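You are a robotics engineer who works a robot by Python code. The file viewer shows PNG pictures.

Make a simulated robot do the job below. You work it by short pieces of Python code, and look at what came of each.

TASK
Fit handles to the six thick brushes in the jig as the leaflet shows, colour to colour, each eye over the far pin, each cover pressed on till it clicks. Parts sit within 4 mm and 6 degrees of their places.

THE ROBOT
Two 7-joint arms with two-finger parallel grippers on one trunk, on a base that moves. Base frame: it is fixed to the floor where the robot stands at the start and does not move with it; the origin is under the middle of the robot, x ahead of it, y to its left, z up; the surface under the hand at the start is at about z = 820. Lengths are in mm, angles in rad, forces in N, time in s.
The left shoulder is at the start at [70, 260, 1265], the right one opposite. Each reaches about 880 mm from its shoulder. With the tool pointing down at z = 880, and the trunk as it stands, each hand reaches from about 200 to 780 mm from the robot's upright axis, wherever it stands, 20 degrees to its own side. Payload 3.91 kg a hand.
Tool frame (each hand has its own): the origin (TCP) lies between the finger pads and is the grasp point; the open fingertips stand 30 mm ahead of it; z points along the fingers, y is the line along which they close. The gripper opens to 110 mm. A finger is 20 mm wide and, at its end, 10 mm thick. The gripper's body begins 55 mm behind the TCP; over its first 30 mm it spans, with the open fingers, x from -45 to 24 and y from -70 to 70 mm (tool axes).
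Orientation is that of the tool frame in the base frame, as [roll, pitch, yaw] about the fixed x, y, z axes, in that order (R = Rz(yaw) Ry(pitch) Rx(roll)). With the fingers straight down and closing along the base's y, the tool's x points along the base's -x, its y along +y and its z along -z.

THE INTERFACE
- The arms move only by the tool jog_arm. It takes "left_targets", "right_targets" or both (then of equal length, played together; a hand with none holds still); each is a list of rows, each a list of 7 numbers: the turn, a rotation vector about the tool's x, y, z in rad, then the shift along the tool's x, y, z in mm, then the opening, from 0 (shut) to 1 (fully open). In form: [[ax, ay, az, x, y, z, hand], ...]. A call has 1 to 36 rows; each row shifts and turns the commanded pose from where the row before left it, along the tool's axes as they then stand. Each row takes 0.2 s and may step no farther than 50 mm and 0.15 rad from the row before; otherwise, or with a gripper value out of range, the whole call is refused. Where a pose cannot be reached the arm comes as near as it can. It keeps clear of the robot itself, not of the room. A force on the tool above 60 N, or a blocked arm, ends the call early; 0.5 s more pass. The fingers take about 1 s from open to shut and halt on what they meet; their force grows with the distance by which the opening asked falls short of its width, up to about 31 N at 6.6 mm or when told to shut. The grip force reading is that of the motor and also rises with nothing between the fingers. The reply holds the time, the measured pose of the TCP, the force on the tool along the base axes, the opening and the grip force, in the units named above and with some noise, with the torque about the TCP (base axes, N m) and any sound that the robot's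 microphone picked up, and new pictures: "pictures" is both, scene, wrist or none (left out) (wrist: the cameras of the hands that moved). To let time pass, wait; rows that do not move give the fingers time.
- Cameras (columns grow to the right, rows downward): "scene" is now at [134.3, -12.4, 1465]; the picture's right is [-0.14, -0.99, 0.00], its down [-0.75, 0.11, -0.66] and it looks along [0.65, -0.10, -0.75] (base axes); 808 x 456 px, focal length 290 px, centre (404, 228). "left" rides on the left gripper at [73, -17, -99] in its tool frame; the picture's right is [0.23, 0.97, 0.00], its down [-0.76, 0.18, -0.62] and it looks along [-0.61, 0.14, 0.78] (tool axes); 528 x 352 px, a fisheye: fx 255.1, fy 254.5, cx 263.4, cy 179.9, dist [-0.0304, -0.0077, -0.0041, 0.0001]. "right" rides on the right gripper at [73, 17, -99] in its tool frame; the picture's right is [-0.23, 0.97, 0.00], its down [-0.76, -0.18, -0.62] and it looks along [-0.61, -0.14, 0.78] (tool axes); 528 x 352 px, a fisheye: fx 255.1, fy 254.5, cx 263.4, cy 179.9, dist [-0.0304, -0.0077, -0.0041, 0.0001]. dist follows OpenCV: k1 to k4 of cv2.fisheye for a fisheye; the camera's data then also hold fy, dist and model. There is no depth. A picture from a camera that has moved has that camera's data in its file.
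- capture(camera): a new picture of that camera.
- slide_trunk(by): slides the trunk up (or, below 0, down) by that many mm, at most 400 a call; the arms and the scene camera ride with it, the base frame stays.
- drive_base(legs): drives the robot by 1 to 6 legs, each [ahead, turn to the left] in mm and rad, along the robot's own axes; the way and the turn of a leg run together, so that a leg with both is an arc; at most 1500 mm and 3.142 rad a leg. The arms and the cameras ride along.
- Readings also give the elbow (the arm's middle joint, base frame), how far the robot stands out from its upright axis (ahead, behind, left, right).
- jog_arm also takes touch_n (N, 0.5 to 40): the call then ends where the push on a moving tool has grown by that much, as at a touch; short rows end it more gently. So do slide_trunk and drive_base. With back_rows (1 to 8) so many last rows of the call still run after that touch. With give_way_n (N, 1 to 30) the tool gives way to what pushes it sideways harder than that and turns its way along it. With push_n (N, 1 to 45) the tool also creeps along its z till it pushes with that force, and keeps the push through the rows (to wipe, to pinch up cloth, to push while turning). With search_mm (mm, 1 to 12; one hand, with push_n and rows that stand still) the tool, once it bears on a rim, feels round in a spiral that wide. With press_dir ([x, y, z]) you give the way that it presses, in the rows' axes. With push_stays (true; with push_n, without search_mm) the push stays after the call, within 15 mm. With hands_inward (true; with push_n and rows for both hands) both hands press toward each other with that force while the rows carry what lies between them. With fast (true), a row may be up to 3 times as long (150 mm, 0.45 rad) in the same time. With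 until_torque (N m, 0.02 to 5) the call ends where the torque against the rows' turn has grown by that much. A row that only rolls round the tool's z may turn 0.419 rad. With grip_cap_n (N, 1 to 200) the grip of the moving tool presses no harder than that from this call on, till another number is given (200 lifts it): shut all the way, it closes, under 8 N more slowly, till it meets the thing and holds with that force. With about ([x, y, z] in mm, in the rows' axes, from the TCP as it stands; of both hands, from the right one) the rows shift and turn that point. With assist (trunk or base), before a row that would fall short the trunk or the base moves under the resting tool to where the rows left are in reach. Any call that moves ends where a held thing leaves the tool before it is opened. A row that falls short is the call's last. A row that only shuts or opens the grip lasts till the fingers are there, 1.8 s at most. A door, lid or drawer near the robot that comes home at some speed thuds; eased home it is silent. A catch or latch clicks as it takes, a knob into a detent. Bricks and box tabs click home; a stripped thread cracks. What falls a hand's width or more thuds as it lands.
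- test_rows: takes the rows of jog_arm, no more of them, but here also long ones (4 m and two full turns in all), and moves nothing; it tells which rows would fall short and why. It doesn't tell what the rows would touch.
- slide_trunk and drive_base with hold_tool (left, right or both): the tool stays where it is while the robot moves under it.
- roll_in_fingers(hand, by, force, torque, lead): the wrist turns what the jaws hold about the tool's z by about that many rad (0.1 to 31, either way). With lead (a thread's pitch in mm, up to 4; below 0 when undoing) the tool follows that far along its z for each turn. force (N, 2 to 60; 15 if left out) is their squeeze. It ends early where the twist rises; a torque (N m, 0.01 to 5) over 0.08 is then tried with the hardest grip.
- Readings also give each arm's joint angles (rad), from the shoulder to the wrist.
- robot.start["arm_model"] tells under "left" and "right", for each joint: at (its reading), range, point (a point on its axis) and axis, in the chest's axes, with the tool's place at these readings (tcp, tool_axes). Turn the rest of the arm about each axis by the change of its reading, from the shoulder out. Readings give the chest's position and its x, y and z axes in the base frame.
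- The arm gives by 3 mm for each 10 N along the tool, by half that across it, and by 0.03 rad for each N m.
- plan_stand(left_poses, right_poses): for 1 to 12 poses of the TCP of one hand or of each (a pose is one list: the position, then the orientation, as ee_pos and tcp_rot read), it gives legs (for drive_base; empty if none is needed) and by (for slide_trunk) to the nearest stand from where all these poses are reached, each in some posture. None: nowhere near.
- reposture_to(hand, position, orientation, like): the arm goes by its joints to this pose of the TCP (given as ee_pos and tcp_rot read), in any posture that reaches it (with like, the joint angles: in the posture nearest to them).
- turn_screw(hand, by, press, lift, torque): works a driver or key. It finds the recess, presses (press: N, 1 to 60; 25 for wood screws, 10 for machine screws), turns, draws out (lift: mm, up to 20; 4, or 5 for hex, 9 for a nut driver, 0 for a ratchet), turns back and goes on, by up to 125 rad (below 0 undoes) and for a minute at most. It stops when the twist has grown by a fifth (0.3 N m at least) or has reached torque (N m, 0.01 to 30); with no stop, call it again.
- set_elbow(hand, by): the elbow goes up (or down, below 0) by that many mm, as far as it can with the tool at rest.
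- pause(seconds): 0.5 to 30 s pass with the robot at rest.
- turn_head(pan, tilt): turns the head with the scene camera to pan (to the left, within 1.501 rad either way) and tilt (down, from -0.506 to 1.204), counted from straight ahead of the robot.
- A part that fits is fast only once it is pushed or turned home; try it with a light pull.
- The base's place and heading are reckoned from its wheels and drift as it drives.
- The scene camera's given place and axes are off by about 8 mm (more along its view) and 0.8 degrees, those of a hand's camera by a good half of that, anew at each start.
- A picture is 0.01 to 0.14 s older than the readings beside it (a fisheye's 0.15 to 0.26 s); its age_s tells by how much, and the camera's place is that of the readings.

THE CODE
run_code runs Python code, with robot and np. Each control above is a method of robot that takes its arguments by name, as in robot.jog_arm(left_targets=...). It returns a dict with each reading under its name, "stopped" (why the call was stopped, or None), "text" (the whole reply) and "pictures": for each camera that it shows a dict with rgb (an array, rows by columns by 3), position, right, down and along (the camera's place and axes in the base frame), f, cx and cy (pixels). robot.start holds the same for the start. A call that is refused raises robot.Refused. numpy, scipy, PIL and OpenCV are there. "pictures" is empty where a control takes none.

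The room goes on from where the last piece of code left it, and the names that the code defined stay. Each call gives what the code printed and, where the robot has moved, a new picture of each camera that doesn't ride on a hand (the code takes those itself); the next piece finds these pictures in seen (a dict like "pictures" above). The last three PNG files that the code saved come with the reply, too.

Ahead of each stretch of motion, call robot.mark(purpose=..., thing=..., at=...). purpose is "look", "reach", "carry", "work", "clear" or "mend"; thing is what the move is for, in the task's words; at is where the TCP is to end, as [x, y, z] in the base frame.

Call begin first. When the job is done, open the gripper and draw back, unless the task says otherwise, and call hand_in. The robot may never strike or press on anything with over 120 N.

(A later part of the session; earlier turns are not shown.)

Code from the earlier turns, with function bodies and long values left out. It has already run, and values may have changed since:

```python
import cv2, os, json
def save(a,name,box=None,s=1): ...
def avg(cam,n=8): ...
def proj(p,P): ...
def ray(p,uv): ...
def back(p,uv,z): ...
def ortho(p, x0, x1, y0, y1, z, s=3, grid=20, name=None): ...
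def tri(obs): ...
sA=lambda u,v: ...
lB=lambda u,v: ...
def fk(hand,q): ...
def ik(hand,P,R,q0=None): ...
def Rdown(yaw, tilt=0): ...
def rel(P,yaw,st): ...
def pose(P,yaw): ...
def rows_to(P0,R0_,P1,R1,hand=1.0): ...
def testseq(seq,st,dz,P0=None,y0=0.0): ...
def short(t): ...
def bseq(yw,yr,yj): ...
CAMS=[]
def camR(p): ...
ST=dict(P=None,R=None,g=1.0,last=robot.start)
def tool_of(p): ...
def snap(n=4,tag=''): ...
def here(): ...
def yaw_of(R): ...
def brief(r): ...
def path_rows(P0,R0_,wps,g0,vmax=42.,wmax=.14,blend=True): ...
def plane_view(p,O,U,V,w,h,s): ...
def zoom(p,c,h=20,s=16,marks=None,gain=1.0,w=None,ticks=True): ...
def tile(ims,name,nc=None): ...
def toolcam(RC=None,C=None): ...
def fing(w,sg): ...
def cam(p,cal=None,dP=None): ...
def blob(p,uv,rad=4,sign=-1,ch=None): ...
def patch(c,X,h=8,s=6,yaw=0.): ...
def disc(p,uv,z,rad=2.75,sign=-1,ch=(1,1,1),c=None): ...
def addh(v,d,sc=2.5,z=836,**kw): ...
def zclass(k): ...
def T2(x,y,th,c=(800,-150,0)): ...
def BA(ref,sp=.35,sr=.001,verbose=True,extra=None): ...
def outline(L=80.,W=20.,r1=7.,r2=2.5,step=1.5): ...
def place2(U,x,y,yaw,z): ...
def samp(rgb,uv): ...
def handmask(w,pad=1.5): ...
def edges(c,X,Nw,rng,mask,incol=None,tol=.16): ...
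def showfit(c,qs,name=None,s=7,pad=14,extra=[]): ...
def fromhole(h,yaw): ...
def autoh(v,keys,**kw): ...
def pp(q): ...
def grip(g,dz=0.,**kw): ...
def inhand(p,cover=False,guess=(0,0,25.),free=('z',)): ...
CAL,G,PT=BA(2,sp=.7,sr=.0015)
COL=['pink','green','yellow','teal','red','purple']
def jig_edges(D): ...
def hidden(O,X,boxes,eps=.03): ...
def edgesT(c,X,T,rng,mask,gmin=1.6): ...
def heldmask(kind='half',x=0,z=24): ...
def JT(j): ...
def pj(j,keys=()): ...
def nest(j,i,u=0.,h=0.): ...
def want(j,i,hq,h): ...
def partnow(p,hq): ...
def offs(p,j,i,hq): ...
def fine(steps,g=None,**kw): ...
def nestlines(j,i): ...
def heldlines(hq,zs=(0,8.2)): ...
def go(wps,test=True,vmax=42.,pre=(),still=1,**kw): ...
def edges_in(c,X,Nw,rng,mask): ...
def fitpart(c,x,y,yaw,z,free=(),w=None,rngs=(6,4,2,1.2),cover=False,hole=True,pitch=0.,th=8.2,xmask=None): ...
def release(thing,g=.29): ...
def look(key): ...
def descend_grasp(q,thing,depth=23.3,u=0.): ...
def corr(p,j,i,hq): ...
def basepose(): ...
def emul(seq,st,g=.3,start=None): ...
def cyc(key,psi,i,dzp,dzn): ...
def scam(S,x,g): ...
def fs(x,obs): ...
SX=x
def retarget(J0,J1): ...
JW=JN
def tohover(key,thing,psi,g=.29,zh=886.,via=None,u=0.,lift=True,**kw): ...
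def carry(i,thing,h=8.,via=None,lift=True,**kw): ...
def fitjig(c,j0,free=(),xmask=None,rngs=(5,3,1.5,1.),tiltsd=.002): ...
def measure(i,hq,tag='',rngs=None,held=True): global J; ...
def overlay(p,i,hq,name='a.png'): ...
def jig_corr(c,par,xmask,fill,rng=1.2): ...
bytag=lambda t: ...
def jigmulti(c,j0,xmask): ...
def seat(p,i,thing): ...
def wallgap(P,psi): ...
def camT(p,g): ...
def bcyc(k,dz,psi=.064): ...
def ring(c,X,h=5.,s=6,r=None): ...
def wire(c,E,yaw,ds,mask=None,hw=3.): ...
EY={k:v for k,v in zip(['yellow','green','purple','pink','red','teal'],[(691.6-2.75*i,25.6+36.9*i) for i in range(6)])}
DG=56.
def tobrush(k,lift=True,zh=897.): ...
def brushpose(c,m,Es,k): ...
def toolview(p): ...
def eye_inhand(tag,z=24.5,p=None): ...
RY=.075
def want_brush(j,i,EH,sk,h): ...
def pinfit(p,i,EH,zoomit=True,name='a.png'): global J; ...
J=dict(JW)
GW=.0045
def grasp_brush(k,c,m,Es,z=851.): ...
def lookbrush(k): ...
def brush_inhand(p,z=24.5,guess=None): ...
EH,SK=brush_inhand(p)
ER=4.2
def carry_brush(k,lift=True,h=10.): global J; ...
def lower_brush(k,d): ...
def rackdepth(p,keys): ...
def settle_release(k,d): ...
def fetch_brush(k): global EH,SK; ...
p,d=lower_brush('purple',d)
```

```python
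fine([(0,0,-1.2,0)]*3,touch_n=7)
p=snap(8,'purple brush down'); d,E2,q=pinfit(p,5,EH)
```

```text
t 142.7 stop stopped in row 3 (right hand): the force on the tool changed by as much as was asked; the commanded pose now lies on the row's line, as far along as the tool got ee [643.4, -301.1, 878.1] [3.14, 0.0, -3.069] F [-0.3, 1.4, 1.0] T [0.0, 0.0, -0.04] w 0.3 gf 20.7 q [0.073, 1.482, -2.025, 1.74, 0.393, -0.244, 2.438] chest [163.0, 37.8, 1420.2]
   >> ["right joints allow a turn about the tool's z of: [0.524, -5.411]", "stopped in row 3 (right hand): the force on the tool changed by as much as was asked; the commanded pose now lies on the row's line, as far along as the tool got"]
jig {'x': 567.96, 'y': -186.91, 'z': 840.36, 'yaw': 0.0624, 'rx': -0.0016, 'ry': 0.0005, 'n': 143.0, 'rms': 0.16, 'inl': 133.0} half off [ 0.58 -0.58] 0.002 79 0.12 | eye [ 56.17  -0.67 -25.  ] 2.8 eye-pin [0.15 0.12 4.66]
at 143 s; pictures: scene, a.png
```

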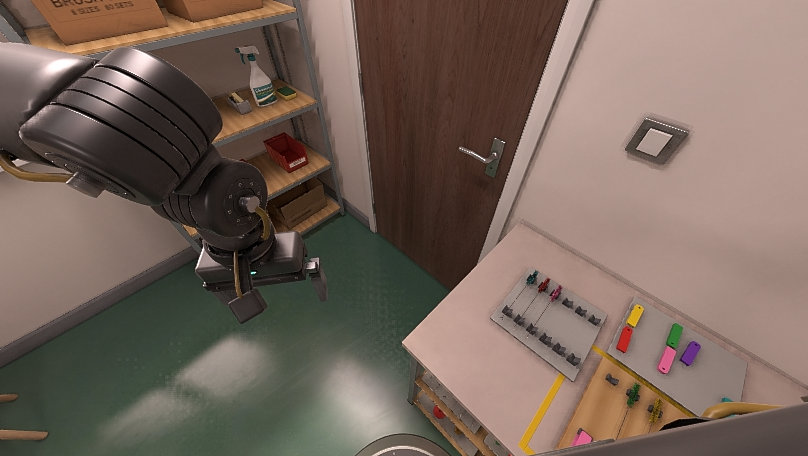

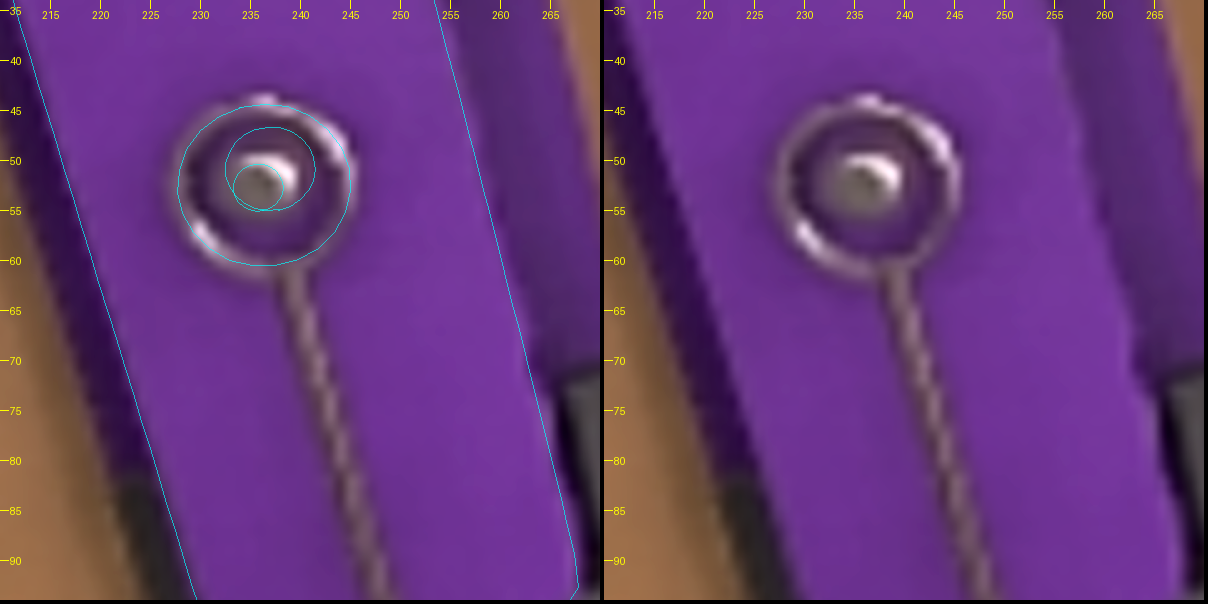

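```python
p=settle_release('purple',np.array([0,0,0.]))
os.rename('b.png','c.png')
pr=p; c=cam(p); N=nest(J,5,12.5,9.); E,sc=ring(c,N,h=4); print('eye after release vs pin',(E-N).round(2),sc)
assert np.hypot(*(E-N)[:2])<2.2 and sc>1.8
def fetch_brush(k):
    global EH,SK
    r=tobrush(k); assert r and not r['stopped']
    p,c,m,Es=lookbrush(k); assert Es[k][1]>1.8
    for kk,(E,sc) in Es.items():
        if sc>2: EY[kk]=tuple(E[:2])
    p,_=grasp_brush(k,c,m,Es,z=849.8); EH,SK=brush_inhand(p,z=25.)
    save(zoom(p,(250,95),55,6,[proj(toolview(p),EH)],1.3,60),'b.png')
    assert abs(SK)<.04 and abs(EH[0]-DG)<4
    del EY[k]
    p=carry_brush(k,h=11.5); assert p
    return (p,)+pinfit(p,COL.index(k),EH)
p,d,E2,q=fetch_brush('pink')
```

```text
t 143.3 stop None ee [643.7, -300.8, 876.5] [3.14, 0.0, -3.069] F [0.7, 0.2, 0.2] T [0.0, 0.0, 0.02] w 17.2 gf 0.1 q [0.072, 1.482, -2.025, 1.738, 0.394, -0.244, 2.438] chest [163.2, 37.7, 1420.3]
   >> ["right joints allow a turn about the tool's z of: [0.524, -5.411]"]
eye after release vs pin [1.33 0.17 0.  ] 2.6584081649780273
t 146.5 stop None ee [738.4, 139.7, 893.8] [-3.14, 0.002, -3.064] F [-0.3, -0.1, -0.2] T [0.01, -0.01, -0.04] w 17.2 gf 0.0 q [0.81, 1.007, -1.408, 1.627, -1.077, -0.405, 2.976] chest [162.8, 38.7, 1423.6]
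   >> ["right joints allow a turn about the tool's z of: [0.0, -6.283]"]
   cam-derived [740.  140.5 893.9] 0.0765 zaxis [-3.e-04 -6.e-04 -1.e+00] rows 14
   pink [685.68 138.47 851.  ] 3.01
   red [682.6  175.03 851.  ] 2.99
   teal [679.63 211.77 851.  ] 2.97
wire [[12.0, -0.2, 39.9], [20.0, -0.1, 30.68], [45.0, 2.8, 28.2], [55.0, 0.1, 35.82]] [ 0.0277 -0.2117]
t 149.5 stop None ee [740.5, 145.9, 874.8] [-3.139, -0.002, -3.037] F [0.3, -0.5, -0.7] T [0.0, -0.01, 0.01] w 0.0 gf 16.2 q [0.813, 0.979, -1.456, 1.566, -1.021, -0.389, 2.915] chest [162.3, 39.4, 1421.7]
   >> ["right joints allow a turn about the tool's z of: [0.175, -6.283]"]
eye in hand [ 56.67  -4.67 -24.5 ] 0.5 wire offsets [[10.0, 3.0, 11.06], [16.0, 3.0, 26.13], [22.0, 2.0, 24.24], [40.0, -1.0, 21.05]]
eye [ 54.33 -12.17 -25.  ] 1.3 skew -0.22 wire [-1.1 -1.2 -1.  -0.7 -0.5 -0.5] [ 0.03 -1.51]
Traceback (most recent call last):
  File "code89", line 18, in <module>
    p,d,E2,q=fetch_brush('pink')
             ~~~~~~~~~~~^^^^^^^^
  File "code89", line 14, in fetch_brush
    assert abs(SK)<.04 and abs(EH[0]-DG)<4
           ^^^^^^^^^^^^^^^^^^^^^^^^^^^^^^^
AssertionError
at 150 s; pictures: scene, c.png, b.png
```

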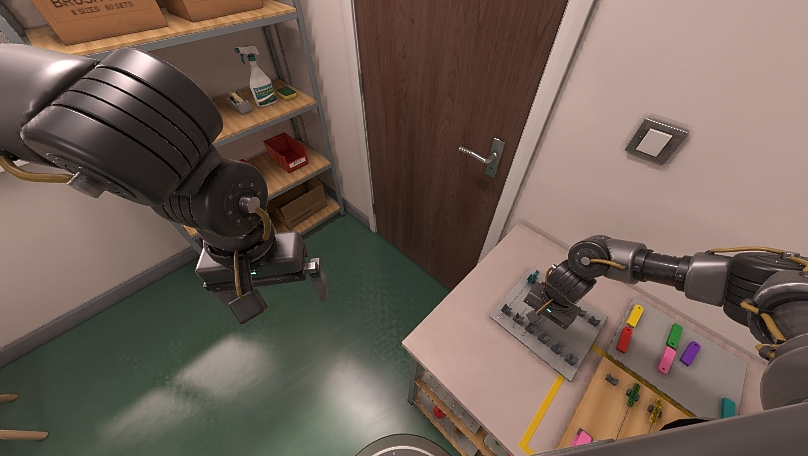

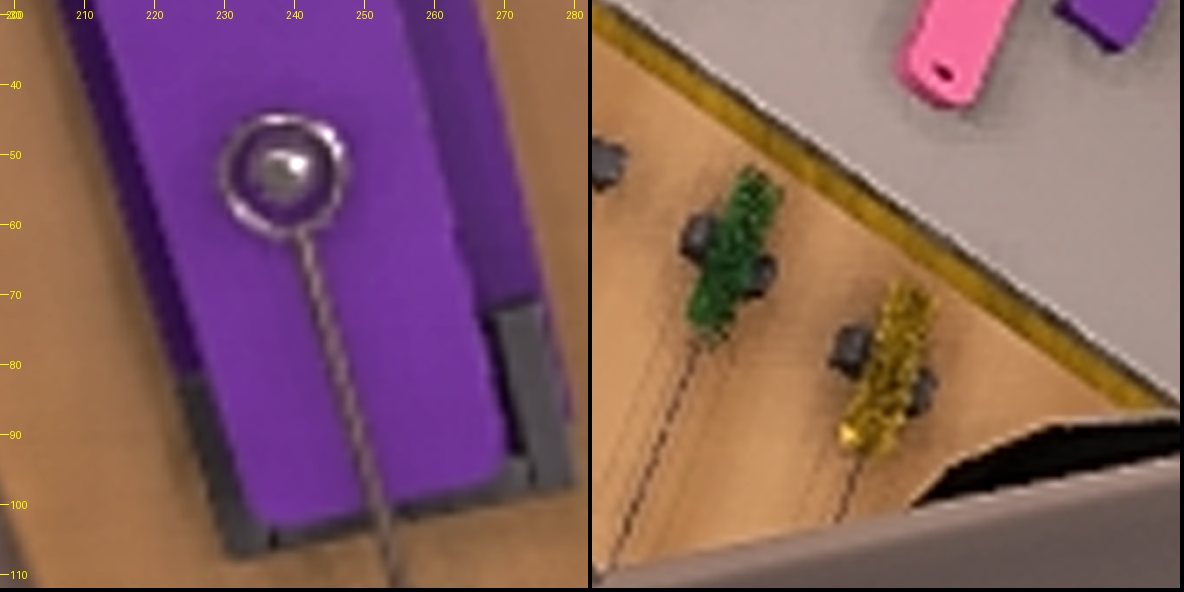

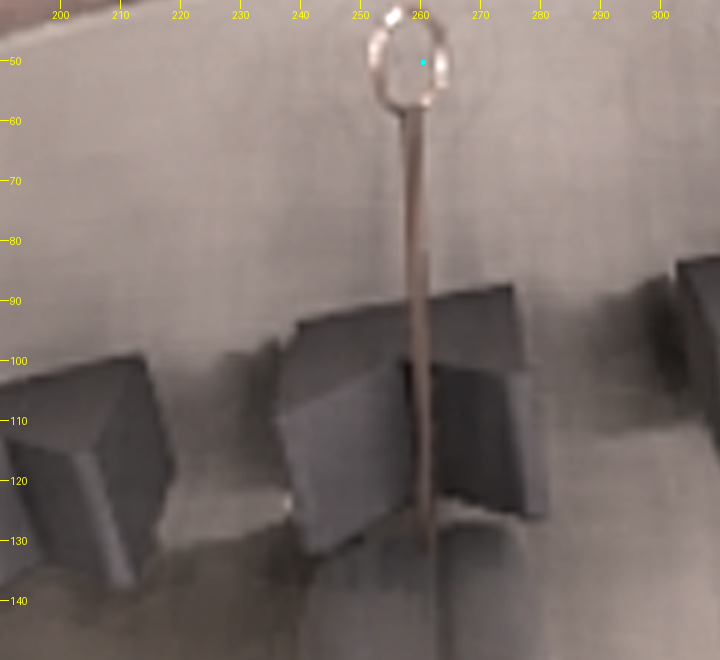

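```python
def brushpose(c,m,Es,k):
    E=Es[k][0]; w=wire(c,E,RY,[10,14,18,46,50,55,60,65,70],m,hw=1.2); ok=np.abs(w[:,1])<.9
    a=np.polyfit(np.r_[0,w[ok,0]],np.r_[0,w[ok,1]],1); print('wire',w[:,1].round(1),a.round(4)); assert abs(a[0])<.015
    return E,RY+a[0],a[1]
pg=CAMS[-1]; save(pg['rgb'],'c.png',None,2)
P,R=here(); robot.mark(purpose='carry',thing='pink brush',at=(P+[0,0,30]).tolist())
r=go([(P+[0,0,30],ST['yaw'],GW)],vmax=16,still=0)
p=snap(8,'lifted pink'); EH,SK=brush_inhand(p)
save(zoom(p,(250,95),55,9,[proj(toolview(p),EH)],1.3,40),'b.png')
S=avg('scene',4); save(S['rgb'],'a.png',(490,230,630,390),6)
```

```text
t 150.6 stop None ee [740.7, 143.1, 905.0] [-3.139, -0.002, -3.037] F [0.4, -0.1, 0.3] T [0.01, 0.01, 0.01] w 0.0 gf 16.1 q [0.85, 1.019, -1.429, 1.653, -1.1, -0.391, 2.978] chest [162.2, 39.1, 1421.7]
   >> ["right joints allow a turn about the tool's z of: [0.0, -6.283]"]
   cam-derived [741.  144.1 904.3] 0.1026 zaxis [-0.0018 -0.0018 -1.    ] rows 3
eye [ 48.5   -5.83 -24.5 ] 1.3 skew -0.12 wire [3.  3.  3.  1.7 1.4 1.1] [-0.087  4.162]
at 151 s; pictures: scene, c.png, b.png, a.png
```

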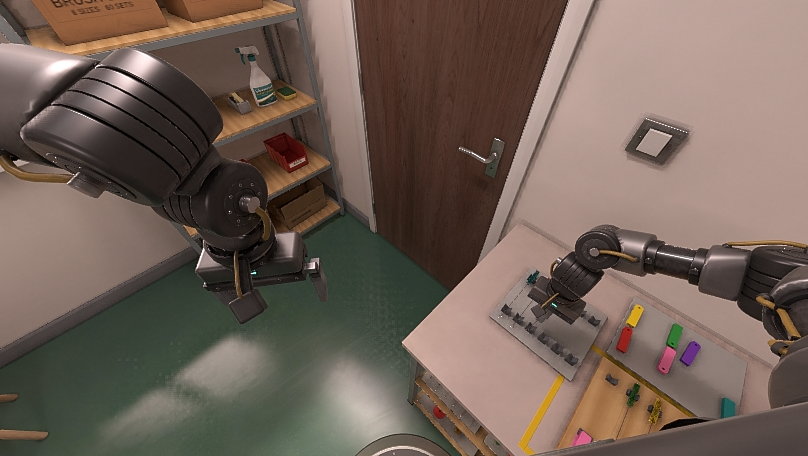

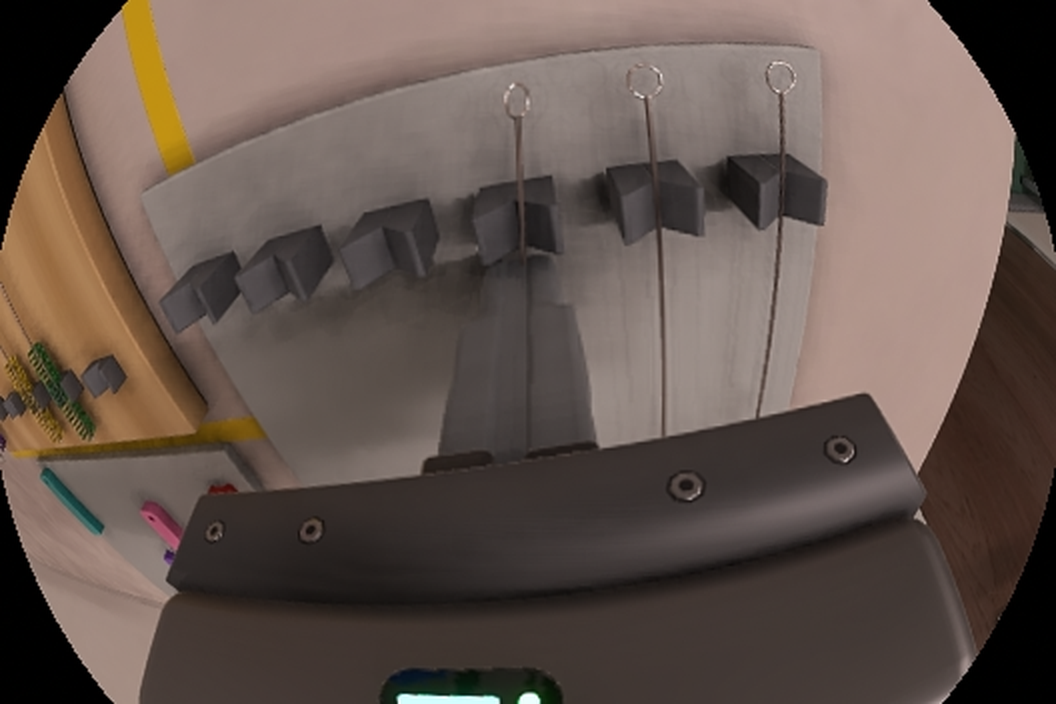

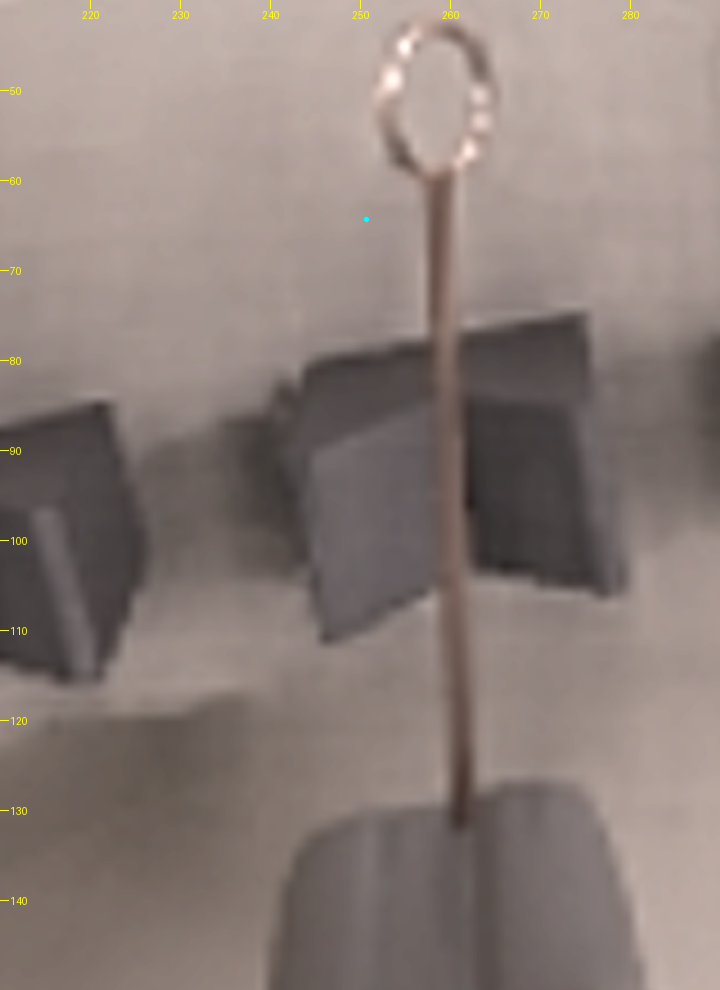

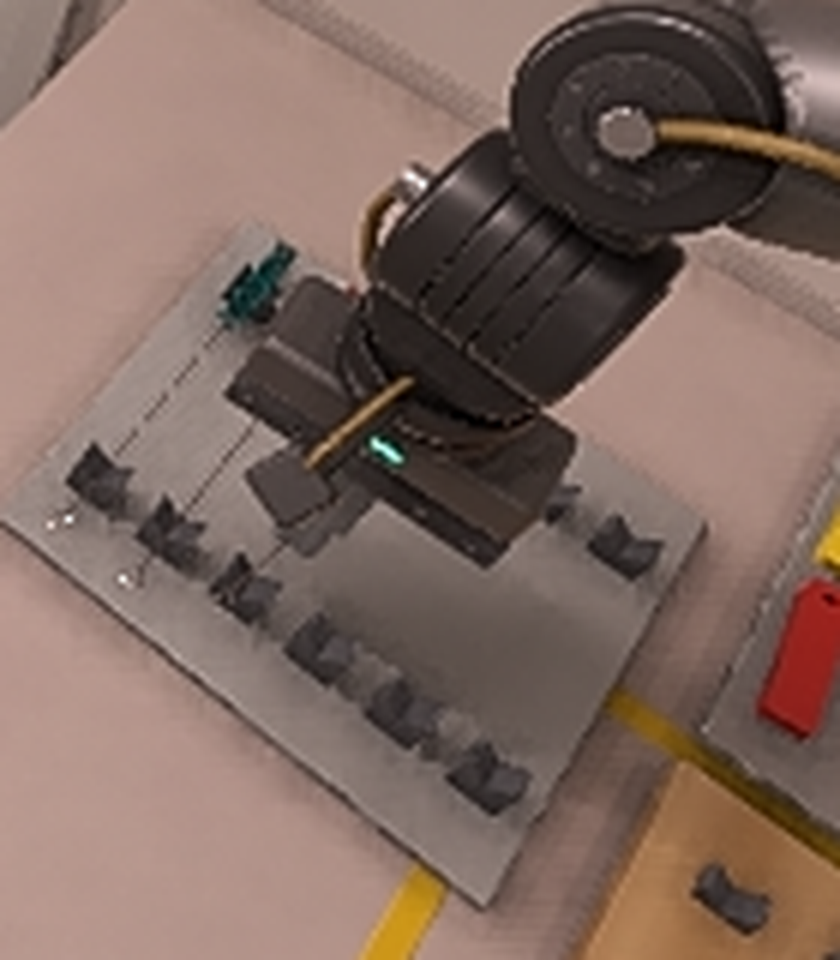

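```python
def ering(c,X,sk,h=3.,s=6):
    """eye that may be rolled about the wire: centre, cos(roll), score"""
    im,A,B=patch(c,X,h+6,s); bg=np.stack([cv2.medianBlur(np.clip(im[...,k],0,255).astype(np.uint8),23) for k in range(3)],-1)
    e=np.sqrt(np.linalg.norm(im-bg,axis=2)+4).astype(np.float32); a=(np.arange(72)-35.5)/s; U,V=np.meshgrid(a,a,indexing='ij'); u=U*np.cos(sk)+V*np.sin(sk); v=-U*np.sin(sk)+V*np.cos(sk); best=None
    for cr in (1,.92,.84,.76,.68,.6,.5):
        d=np.hypot(u,v/cr); k1=np.exp(-((d-ER)/.5)**2); k0=((np.abs(d-ER)>1.2)&(np.hypot(u,v)<5.9)&(d>2.2))*1.
        sc=cv2.matchTemplate(e,(k1/k1.sum()-k0/k0.sum()).astype(np.float32),cv2.TM_CCORR); i,j=np.unravel_index(sc.argmax(),sc.shape); o=(np.array([i,j])-(np.array(sc.shape)-1)/2)/s
        if best is None or sc.max()>best[2]: best=(np.array([X[0]+o[0],X[1]+o[1],X[2]]),cr,float(sc.max()))
    return best
tv=toolview(p); EH,cr,sc=ering(tv,back(tv,np.array([258.3,50.5]),-25.),-.2); ent=back(tv,np.array([261.2,131.]),-25.)
SK=float(np.arctan2(EH[1]-ent[1],EH[0]-ent[0])); print(EH,cr,sc,ent,SK)
def pinfit(p,i,EH,name='a.png'):
    global J
    c=cam(p); P,R=tool_of(p); tv=toolview(p)
    wm=np.zeros((352,528),np.uint8); cv2.line(wm,tuple(np.round(proj(tv,EH)).astype(int)),(258,134),1,6); wm=wm.astype(bool)
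    J=jigmulti(c,J,wm); N=nest(J,i)
    q=fitpart(c,N[0],N[1],J['yaw'],N[2]+8.2,hole=False,xmask=wm,rngs=(3,2,1.2,1.2))
    pin=place2([[12,0]],q['x'],q['y'],q['yaw'],q['z'])[0]
    E2,cr,sc=ering(tv,EH,SK,h=2.5); Ew=P+R@(E2*[1,-1,-1]); d=Ew-pin
    print('jig',pj(J,('inl',)),'half off',(np.array([q['x'],q['y']])-N[:2]).round(2),round(q['yaw']-J['yaw'],3),q['n'],round(q['rms'],2),'| eye',E2.round(2),'cos roll',cr,round(sc,1),'eye-pin',d.round(2),'yaw err',round(yaw_of(R)+SK-J['yaw'],4))
    an=np.linspace(0,6.3,24); rg=np.c_[np.cos(an),np.sin(an),0*an]; ce=proj(c,pin+[0,0,4])
    tile([zoom(p,ce+[4,12],30,10,[proj(c,pin+rg*2.25),proj(c,pin+rg*1.2+[0,0,6]),proj(tv,E2+rg*ER*[1,cr,1]),proj(c,q['X'])],1.15),zoom(p,ce+[4,12],30,10,[],1.15)],name,2)
    return d,E2,q
del EY['pink']
p=carry_brush('pink',lift=False,h=13.)
if p:
    d,E2,q=pinfit(p,0,EH); S=avg('scene',4); save(S['rgb'],'b.png',(560,330,700,450),7)
```

```text
[ 54.01648597 -10.92217901 -25.        ] 0.6 3.4741625785827637 [ 10.81484711  -1.91265328 -25.        ] -0.20559912895643706
t 152.7 stop None ee [626.8, -65.7, 884.9] [-3.137, 0.006, -2.868] F [0.3, 0.1, 0.5] T [-0.02, 0.03, 0.0] w 0.0 gf 16.3 q [0.391, 1.358, -1.602, 2.089, -0.469, -0.681, 2.609] chest [162.5, 39.4, 1421.5]
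   >> ["right joints allow a turn about the tool's z of: [0.349, -5.585]"]
   cam-derived [627.  -65.4 885.7] 0.2736 zaxis [ 0.0078 -0.0042 -1.    ] rows 9
jig {'x': 568.98, 'y': -187.4, 'z': 838.69, 'yaw': 0.075, 'rx': 0.0006, 'ry': 0.001, 'n': 219.0, 'rms': 0.26, 'inl': 176.0} half off [0.32 0.27] -0.005 78 0.22 | eye [ 53.68 -10.59 -25.  ] cos roll 0.5 3.3 eye-pin [ 0.23 -0.66 13.3 ] yaw err -0.007
at 153 s; pictures: scene, a.png, b.png
```

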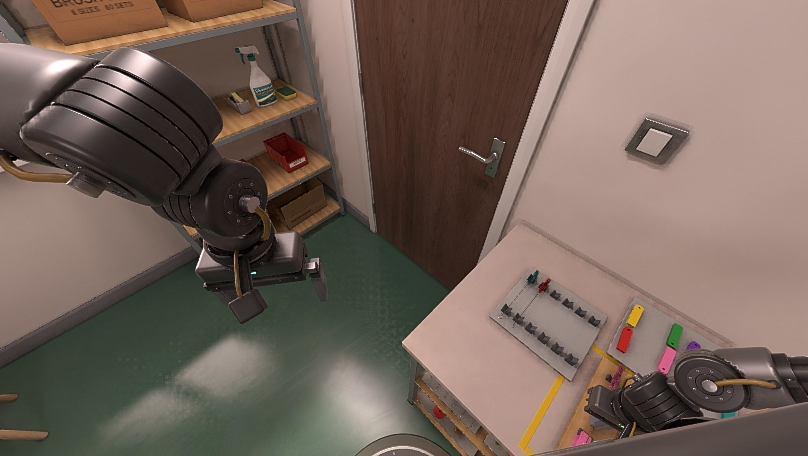

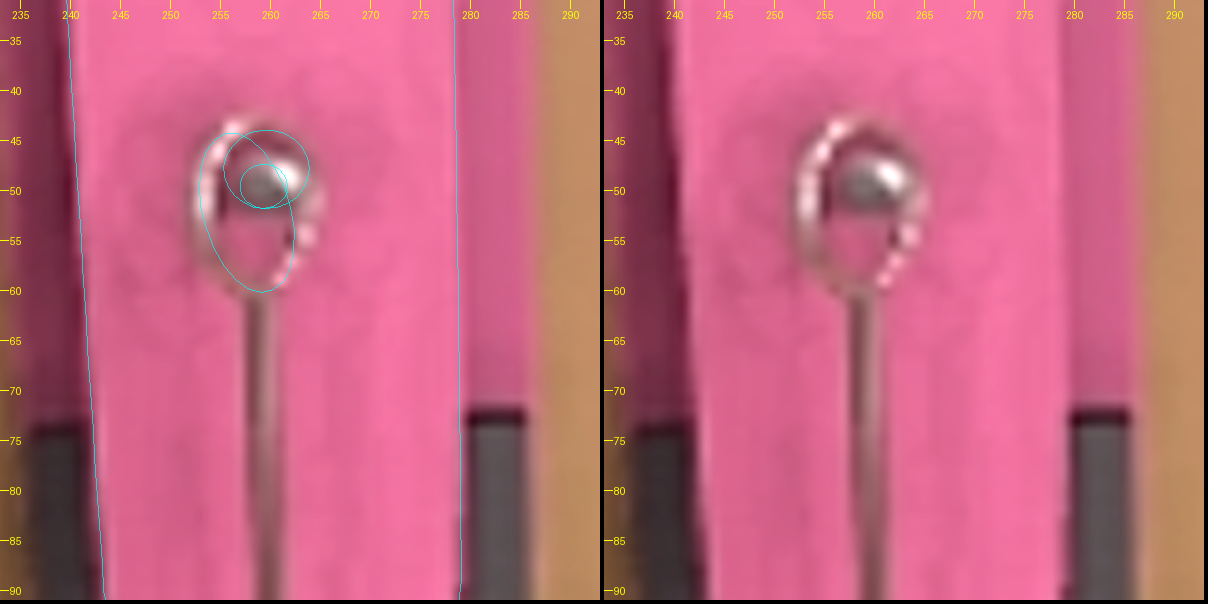

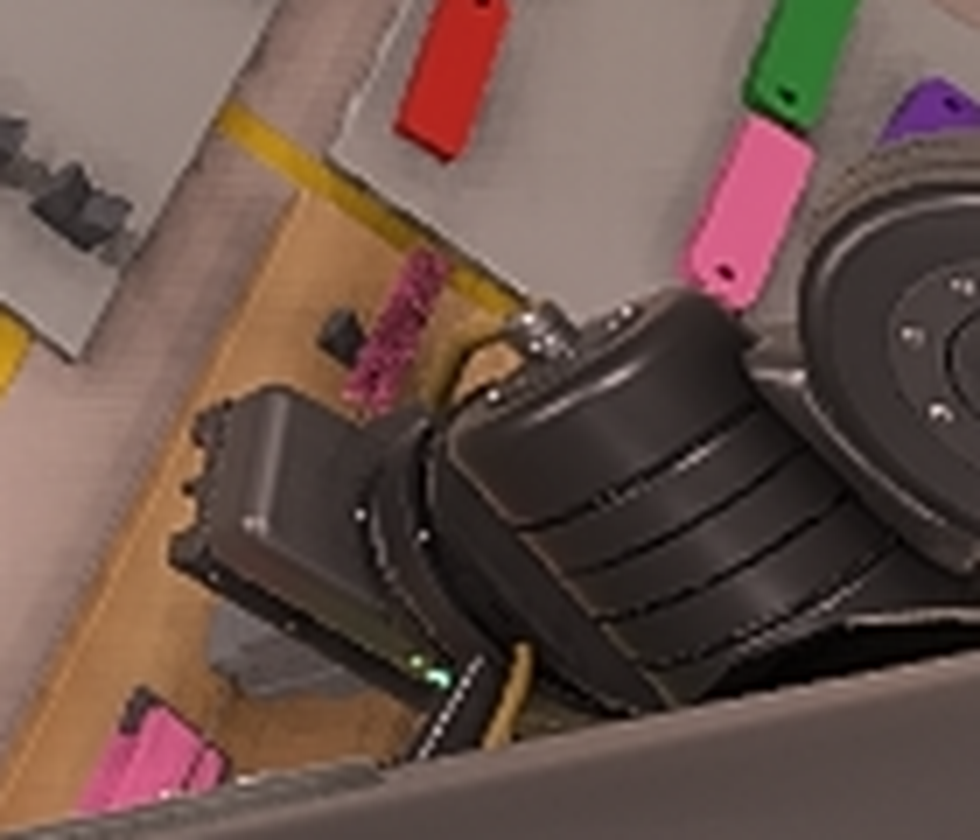

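```python
G[9]=np.eye(4); cS=scam(S,SX,9)
# reference: placed green/yellow heads and V-rests in the same camera
P,R=tool_of(p); Ew=P+R@(EH*[1,-1,-1]); print('eye',Ew.round(1))
Sg=avg('scene',2)
for nm,uv in (('tip',(432,255)),('base',(365,405))):
    u=np.array([560+uv[0]/7-.43,330+uv[1]/7-.43])
    for z in (852,862,872,882):
        X=back(cS,u,z); Rj,t=JT(dict(J,yaw=.066)); print(nm,z,(Rj.T@(X-nest(dict(J,yaw=.066),0))).round(1),round(np.linalg.norm(X-Ew),1))
print('V-rest left top',(Rj.T@(back(cS,np.array([560+340/7-.43,330+335/7-.43]),850)-nest(dict(J,yaw=.066),0))).round(1))
```

```text
eye [572.3 -69.5 860.3]
tip 852 [236.2  -3.9  13.5] 225.3
tip 862 [229.2  -0.8  23.5] 218.1
tip 872 [222.1   2.4  33.4] 211.4
tip 882 [215.1   5.6  43.4] 205.3
base 852 [169.9  -4.1  13.4] 159.1
base 862 [163.7  -0.9  23.4] 152.7
base 872 [157.6   2.3  33.4] 147.0
base 882 [151.4   5.4  43.4] 142.2
V-rest left top [187.7   9.3  11.4]
at 153 s; pictures: none, as the robot has not moved
```

```python
robot.mark(purpose='carry',thing='pink brush',at=(here()[0]-[0,0,11]).tolist())
fine([(.1,.3,-2.5,0),(0,0,-2,0),(0,0,-1.7,0)],touch_n=3)
p=snap(8,'pink brush at pin'); d,E2,q=pinfit(p,0,EH)
```

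```text
t 153.7 stop None ee [626.6, -65.5, 879.9] [-3.137, 0.006, -2.868] F [0.5, -0.3, 1.9] T [-0.01, 0.01, -0.01] w 0.0 gf 17.0 q [0.386, 1.342, -1.602, 2.07, -0.461, -0.679, 2.602] chest [162.1, 39.0, 1421.5]
   >> ["right joints allow a turn about the tool's z of: [0.349, -5.585]"]
jig {'x': 567.53, 'y': -186.45, 'z': 839.51, 'yaw': 0.0654, 'rx': 0.0009, 'ry': 0.0007, 'n': 199.0, 'rms': 0.25, 'inl': 167.0} half off [ 0.3  -0.06] -0.011 78 0.24 | eye [ 54.35 -10.26 -25.  ] cos roll 0.92 2.5 eye-pin [-0.47 -0.25  7.35] yaw err 0.0018
at 154 s; pictures: scene, a.png
```

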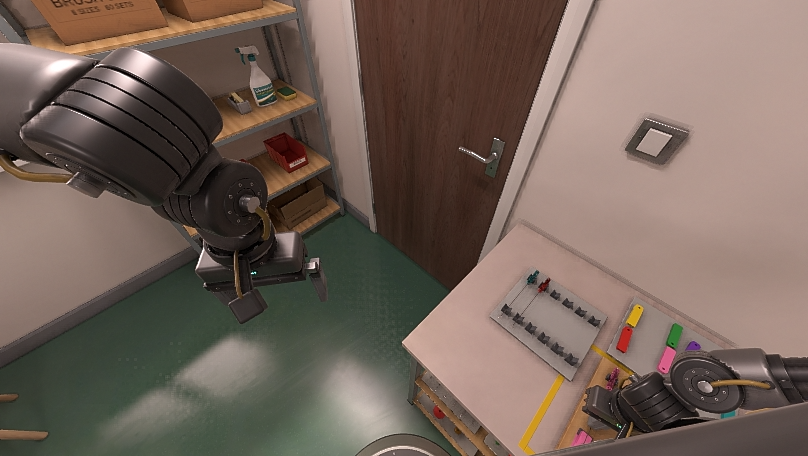

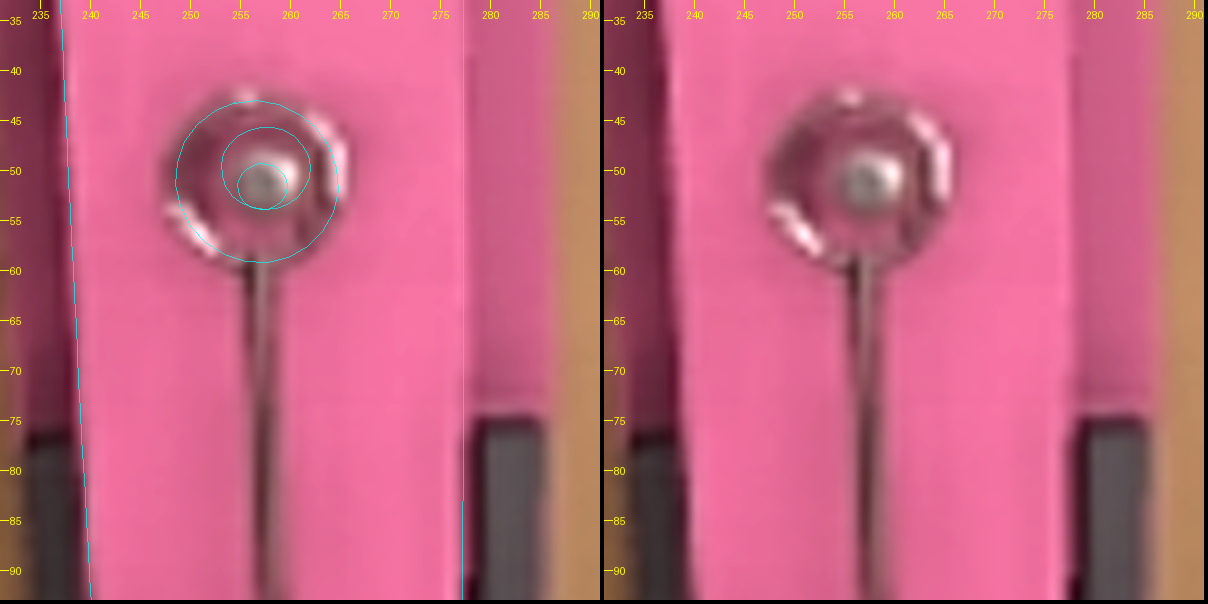

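```python
fine([(.2,0,-1.2,0),(0,0,-1.2,0),(0,0,-1.1,0)],touch_n=6)
p=snap(6,'pink brush down'); d,E2,q=pinfit(p,0,EH)
if np.hypot(*d[:2])<1.6:
    p=settle_release('pink',np.zeros(3)); S=avg('scene',4); save(S['rgb'],'c.png',(560,330,700,450),7)
```

```text
t 155.0 stop stopped in row 3 (right hand): the force on the tool changed by as much as was asked; the commanded pose now lies on the row's line, as far along as the tool got ee [626.4, -65.3, 879.9] [-3.137, 0.006, -2.868] F [0.6, 0.0, 0.9] T [-0.02, 0.02, -0.01] w 0.0 gf 16.4 q [0.384, 1.342, -1.6, 2.07, -0.463, -0.677, 2.604] chest [161.9, 39.0, 1421.4]
   >> ["right joints allow a turn about the tool's z of: [0.349, -5.585]", "stopped in row 3 (right hand): the force on the tool changed by as much as was asked; the commanded pose now lies on the row's line, as far along as the tool got"]
jig {'x': 567.47, 'y': -186.42, 'z': 839.83, 'yaw': 0.0649, 'rx': 0.0011, 'ry': 0.0008, 'n': 199.0, 'rms': 0.28, 'inl': 162.0} half off [0.15 0.03] -0.01 78 0.26 | eye [ 54.18 -10.42 -25.  ] cos roll 0.84 2.2 eye-pin [-0.34 -0.02  7.  ] yaw err 0.0022
t 155.7 stop None ee [626.7, -65.3, 879.8] [-3.137, 0.006, -2.868] F [-0.9, -0.5, -0.4] T [0.0, 0.03, 0.01] w 18.0 gf 0.1 q [0.384, 1.342, -1.6, 2.07, -0.463, -0.677, 2.604] chest [162.1, 39.1, 1421.5]
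   >> ["right joints allow a turn about the tool's z of: [0.349, -5.585]"]
at 156 s; pictures: scene, a.png, b.png, c.png
```

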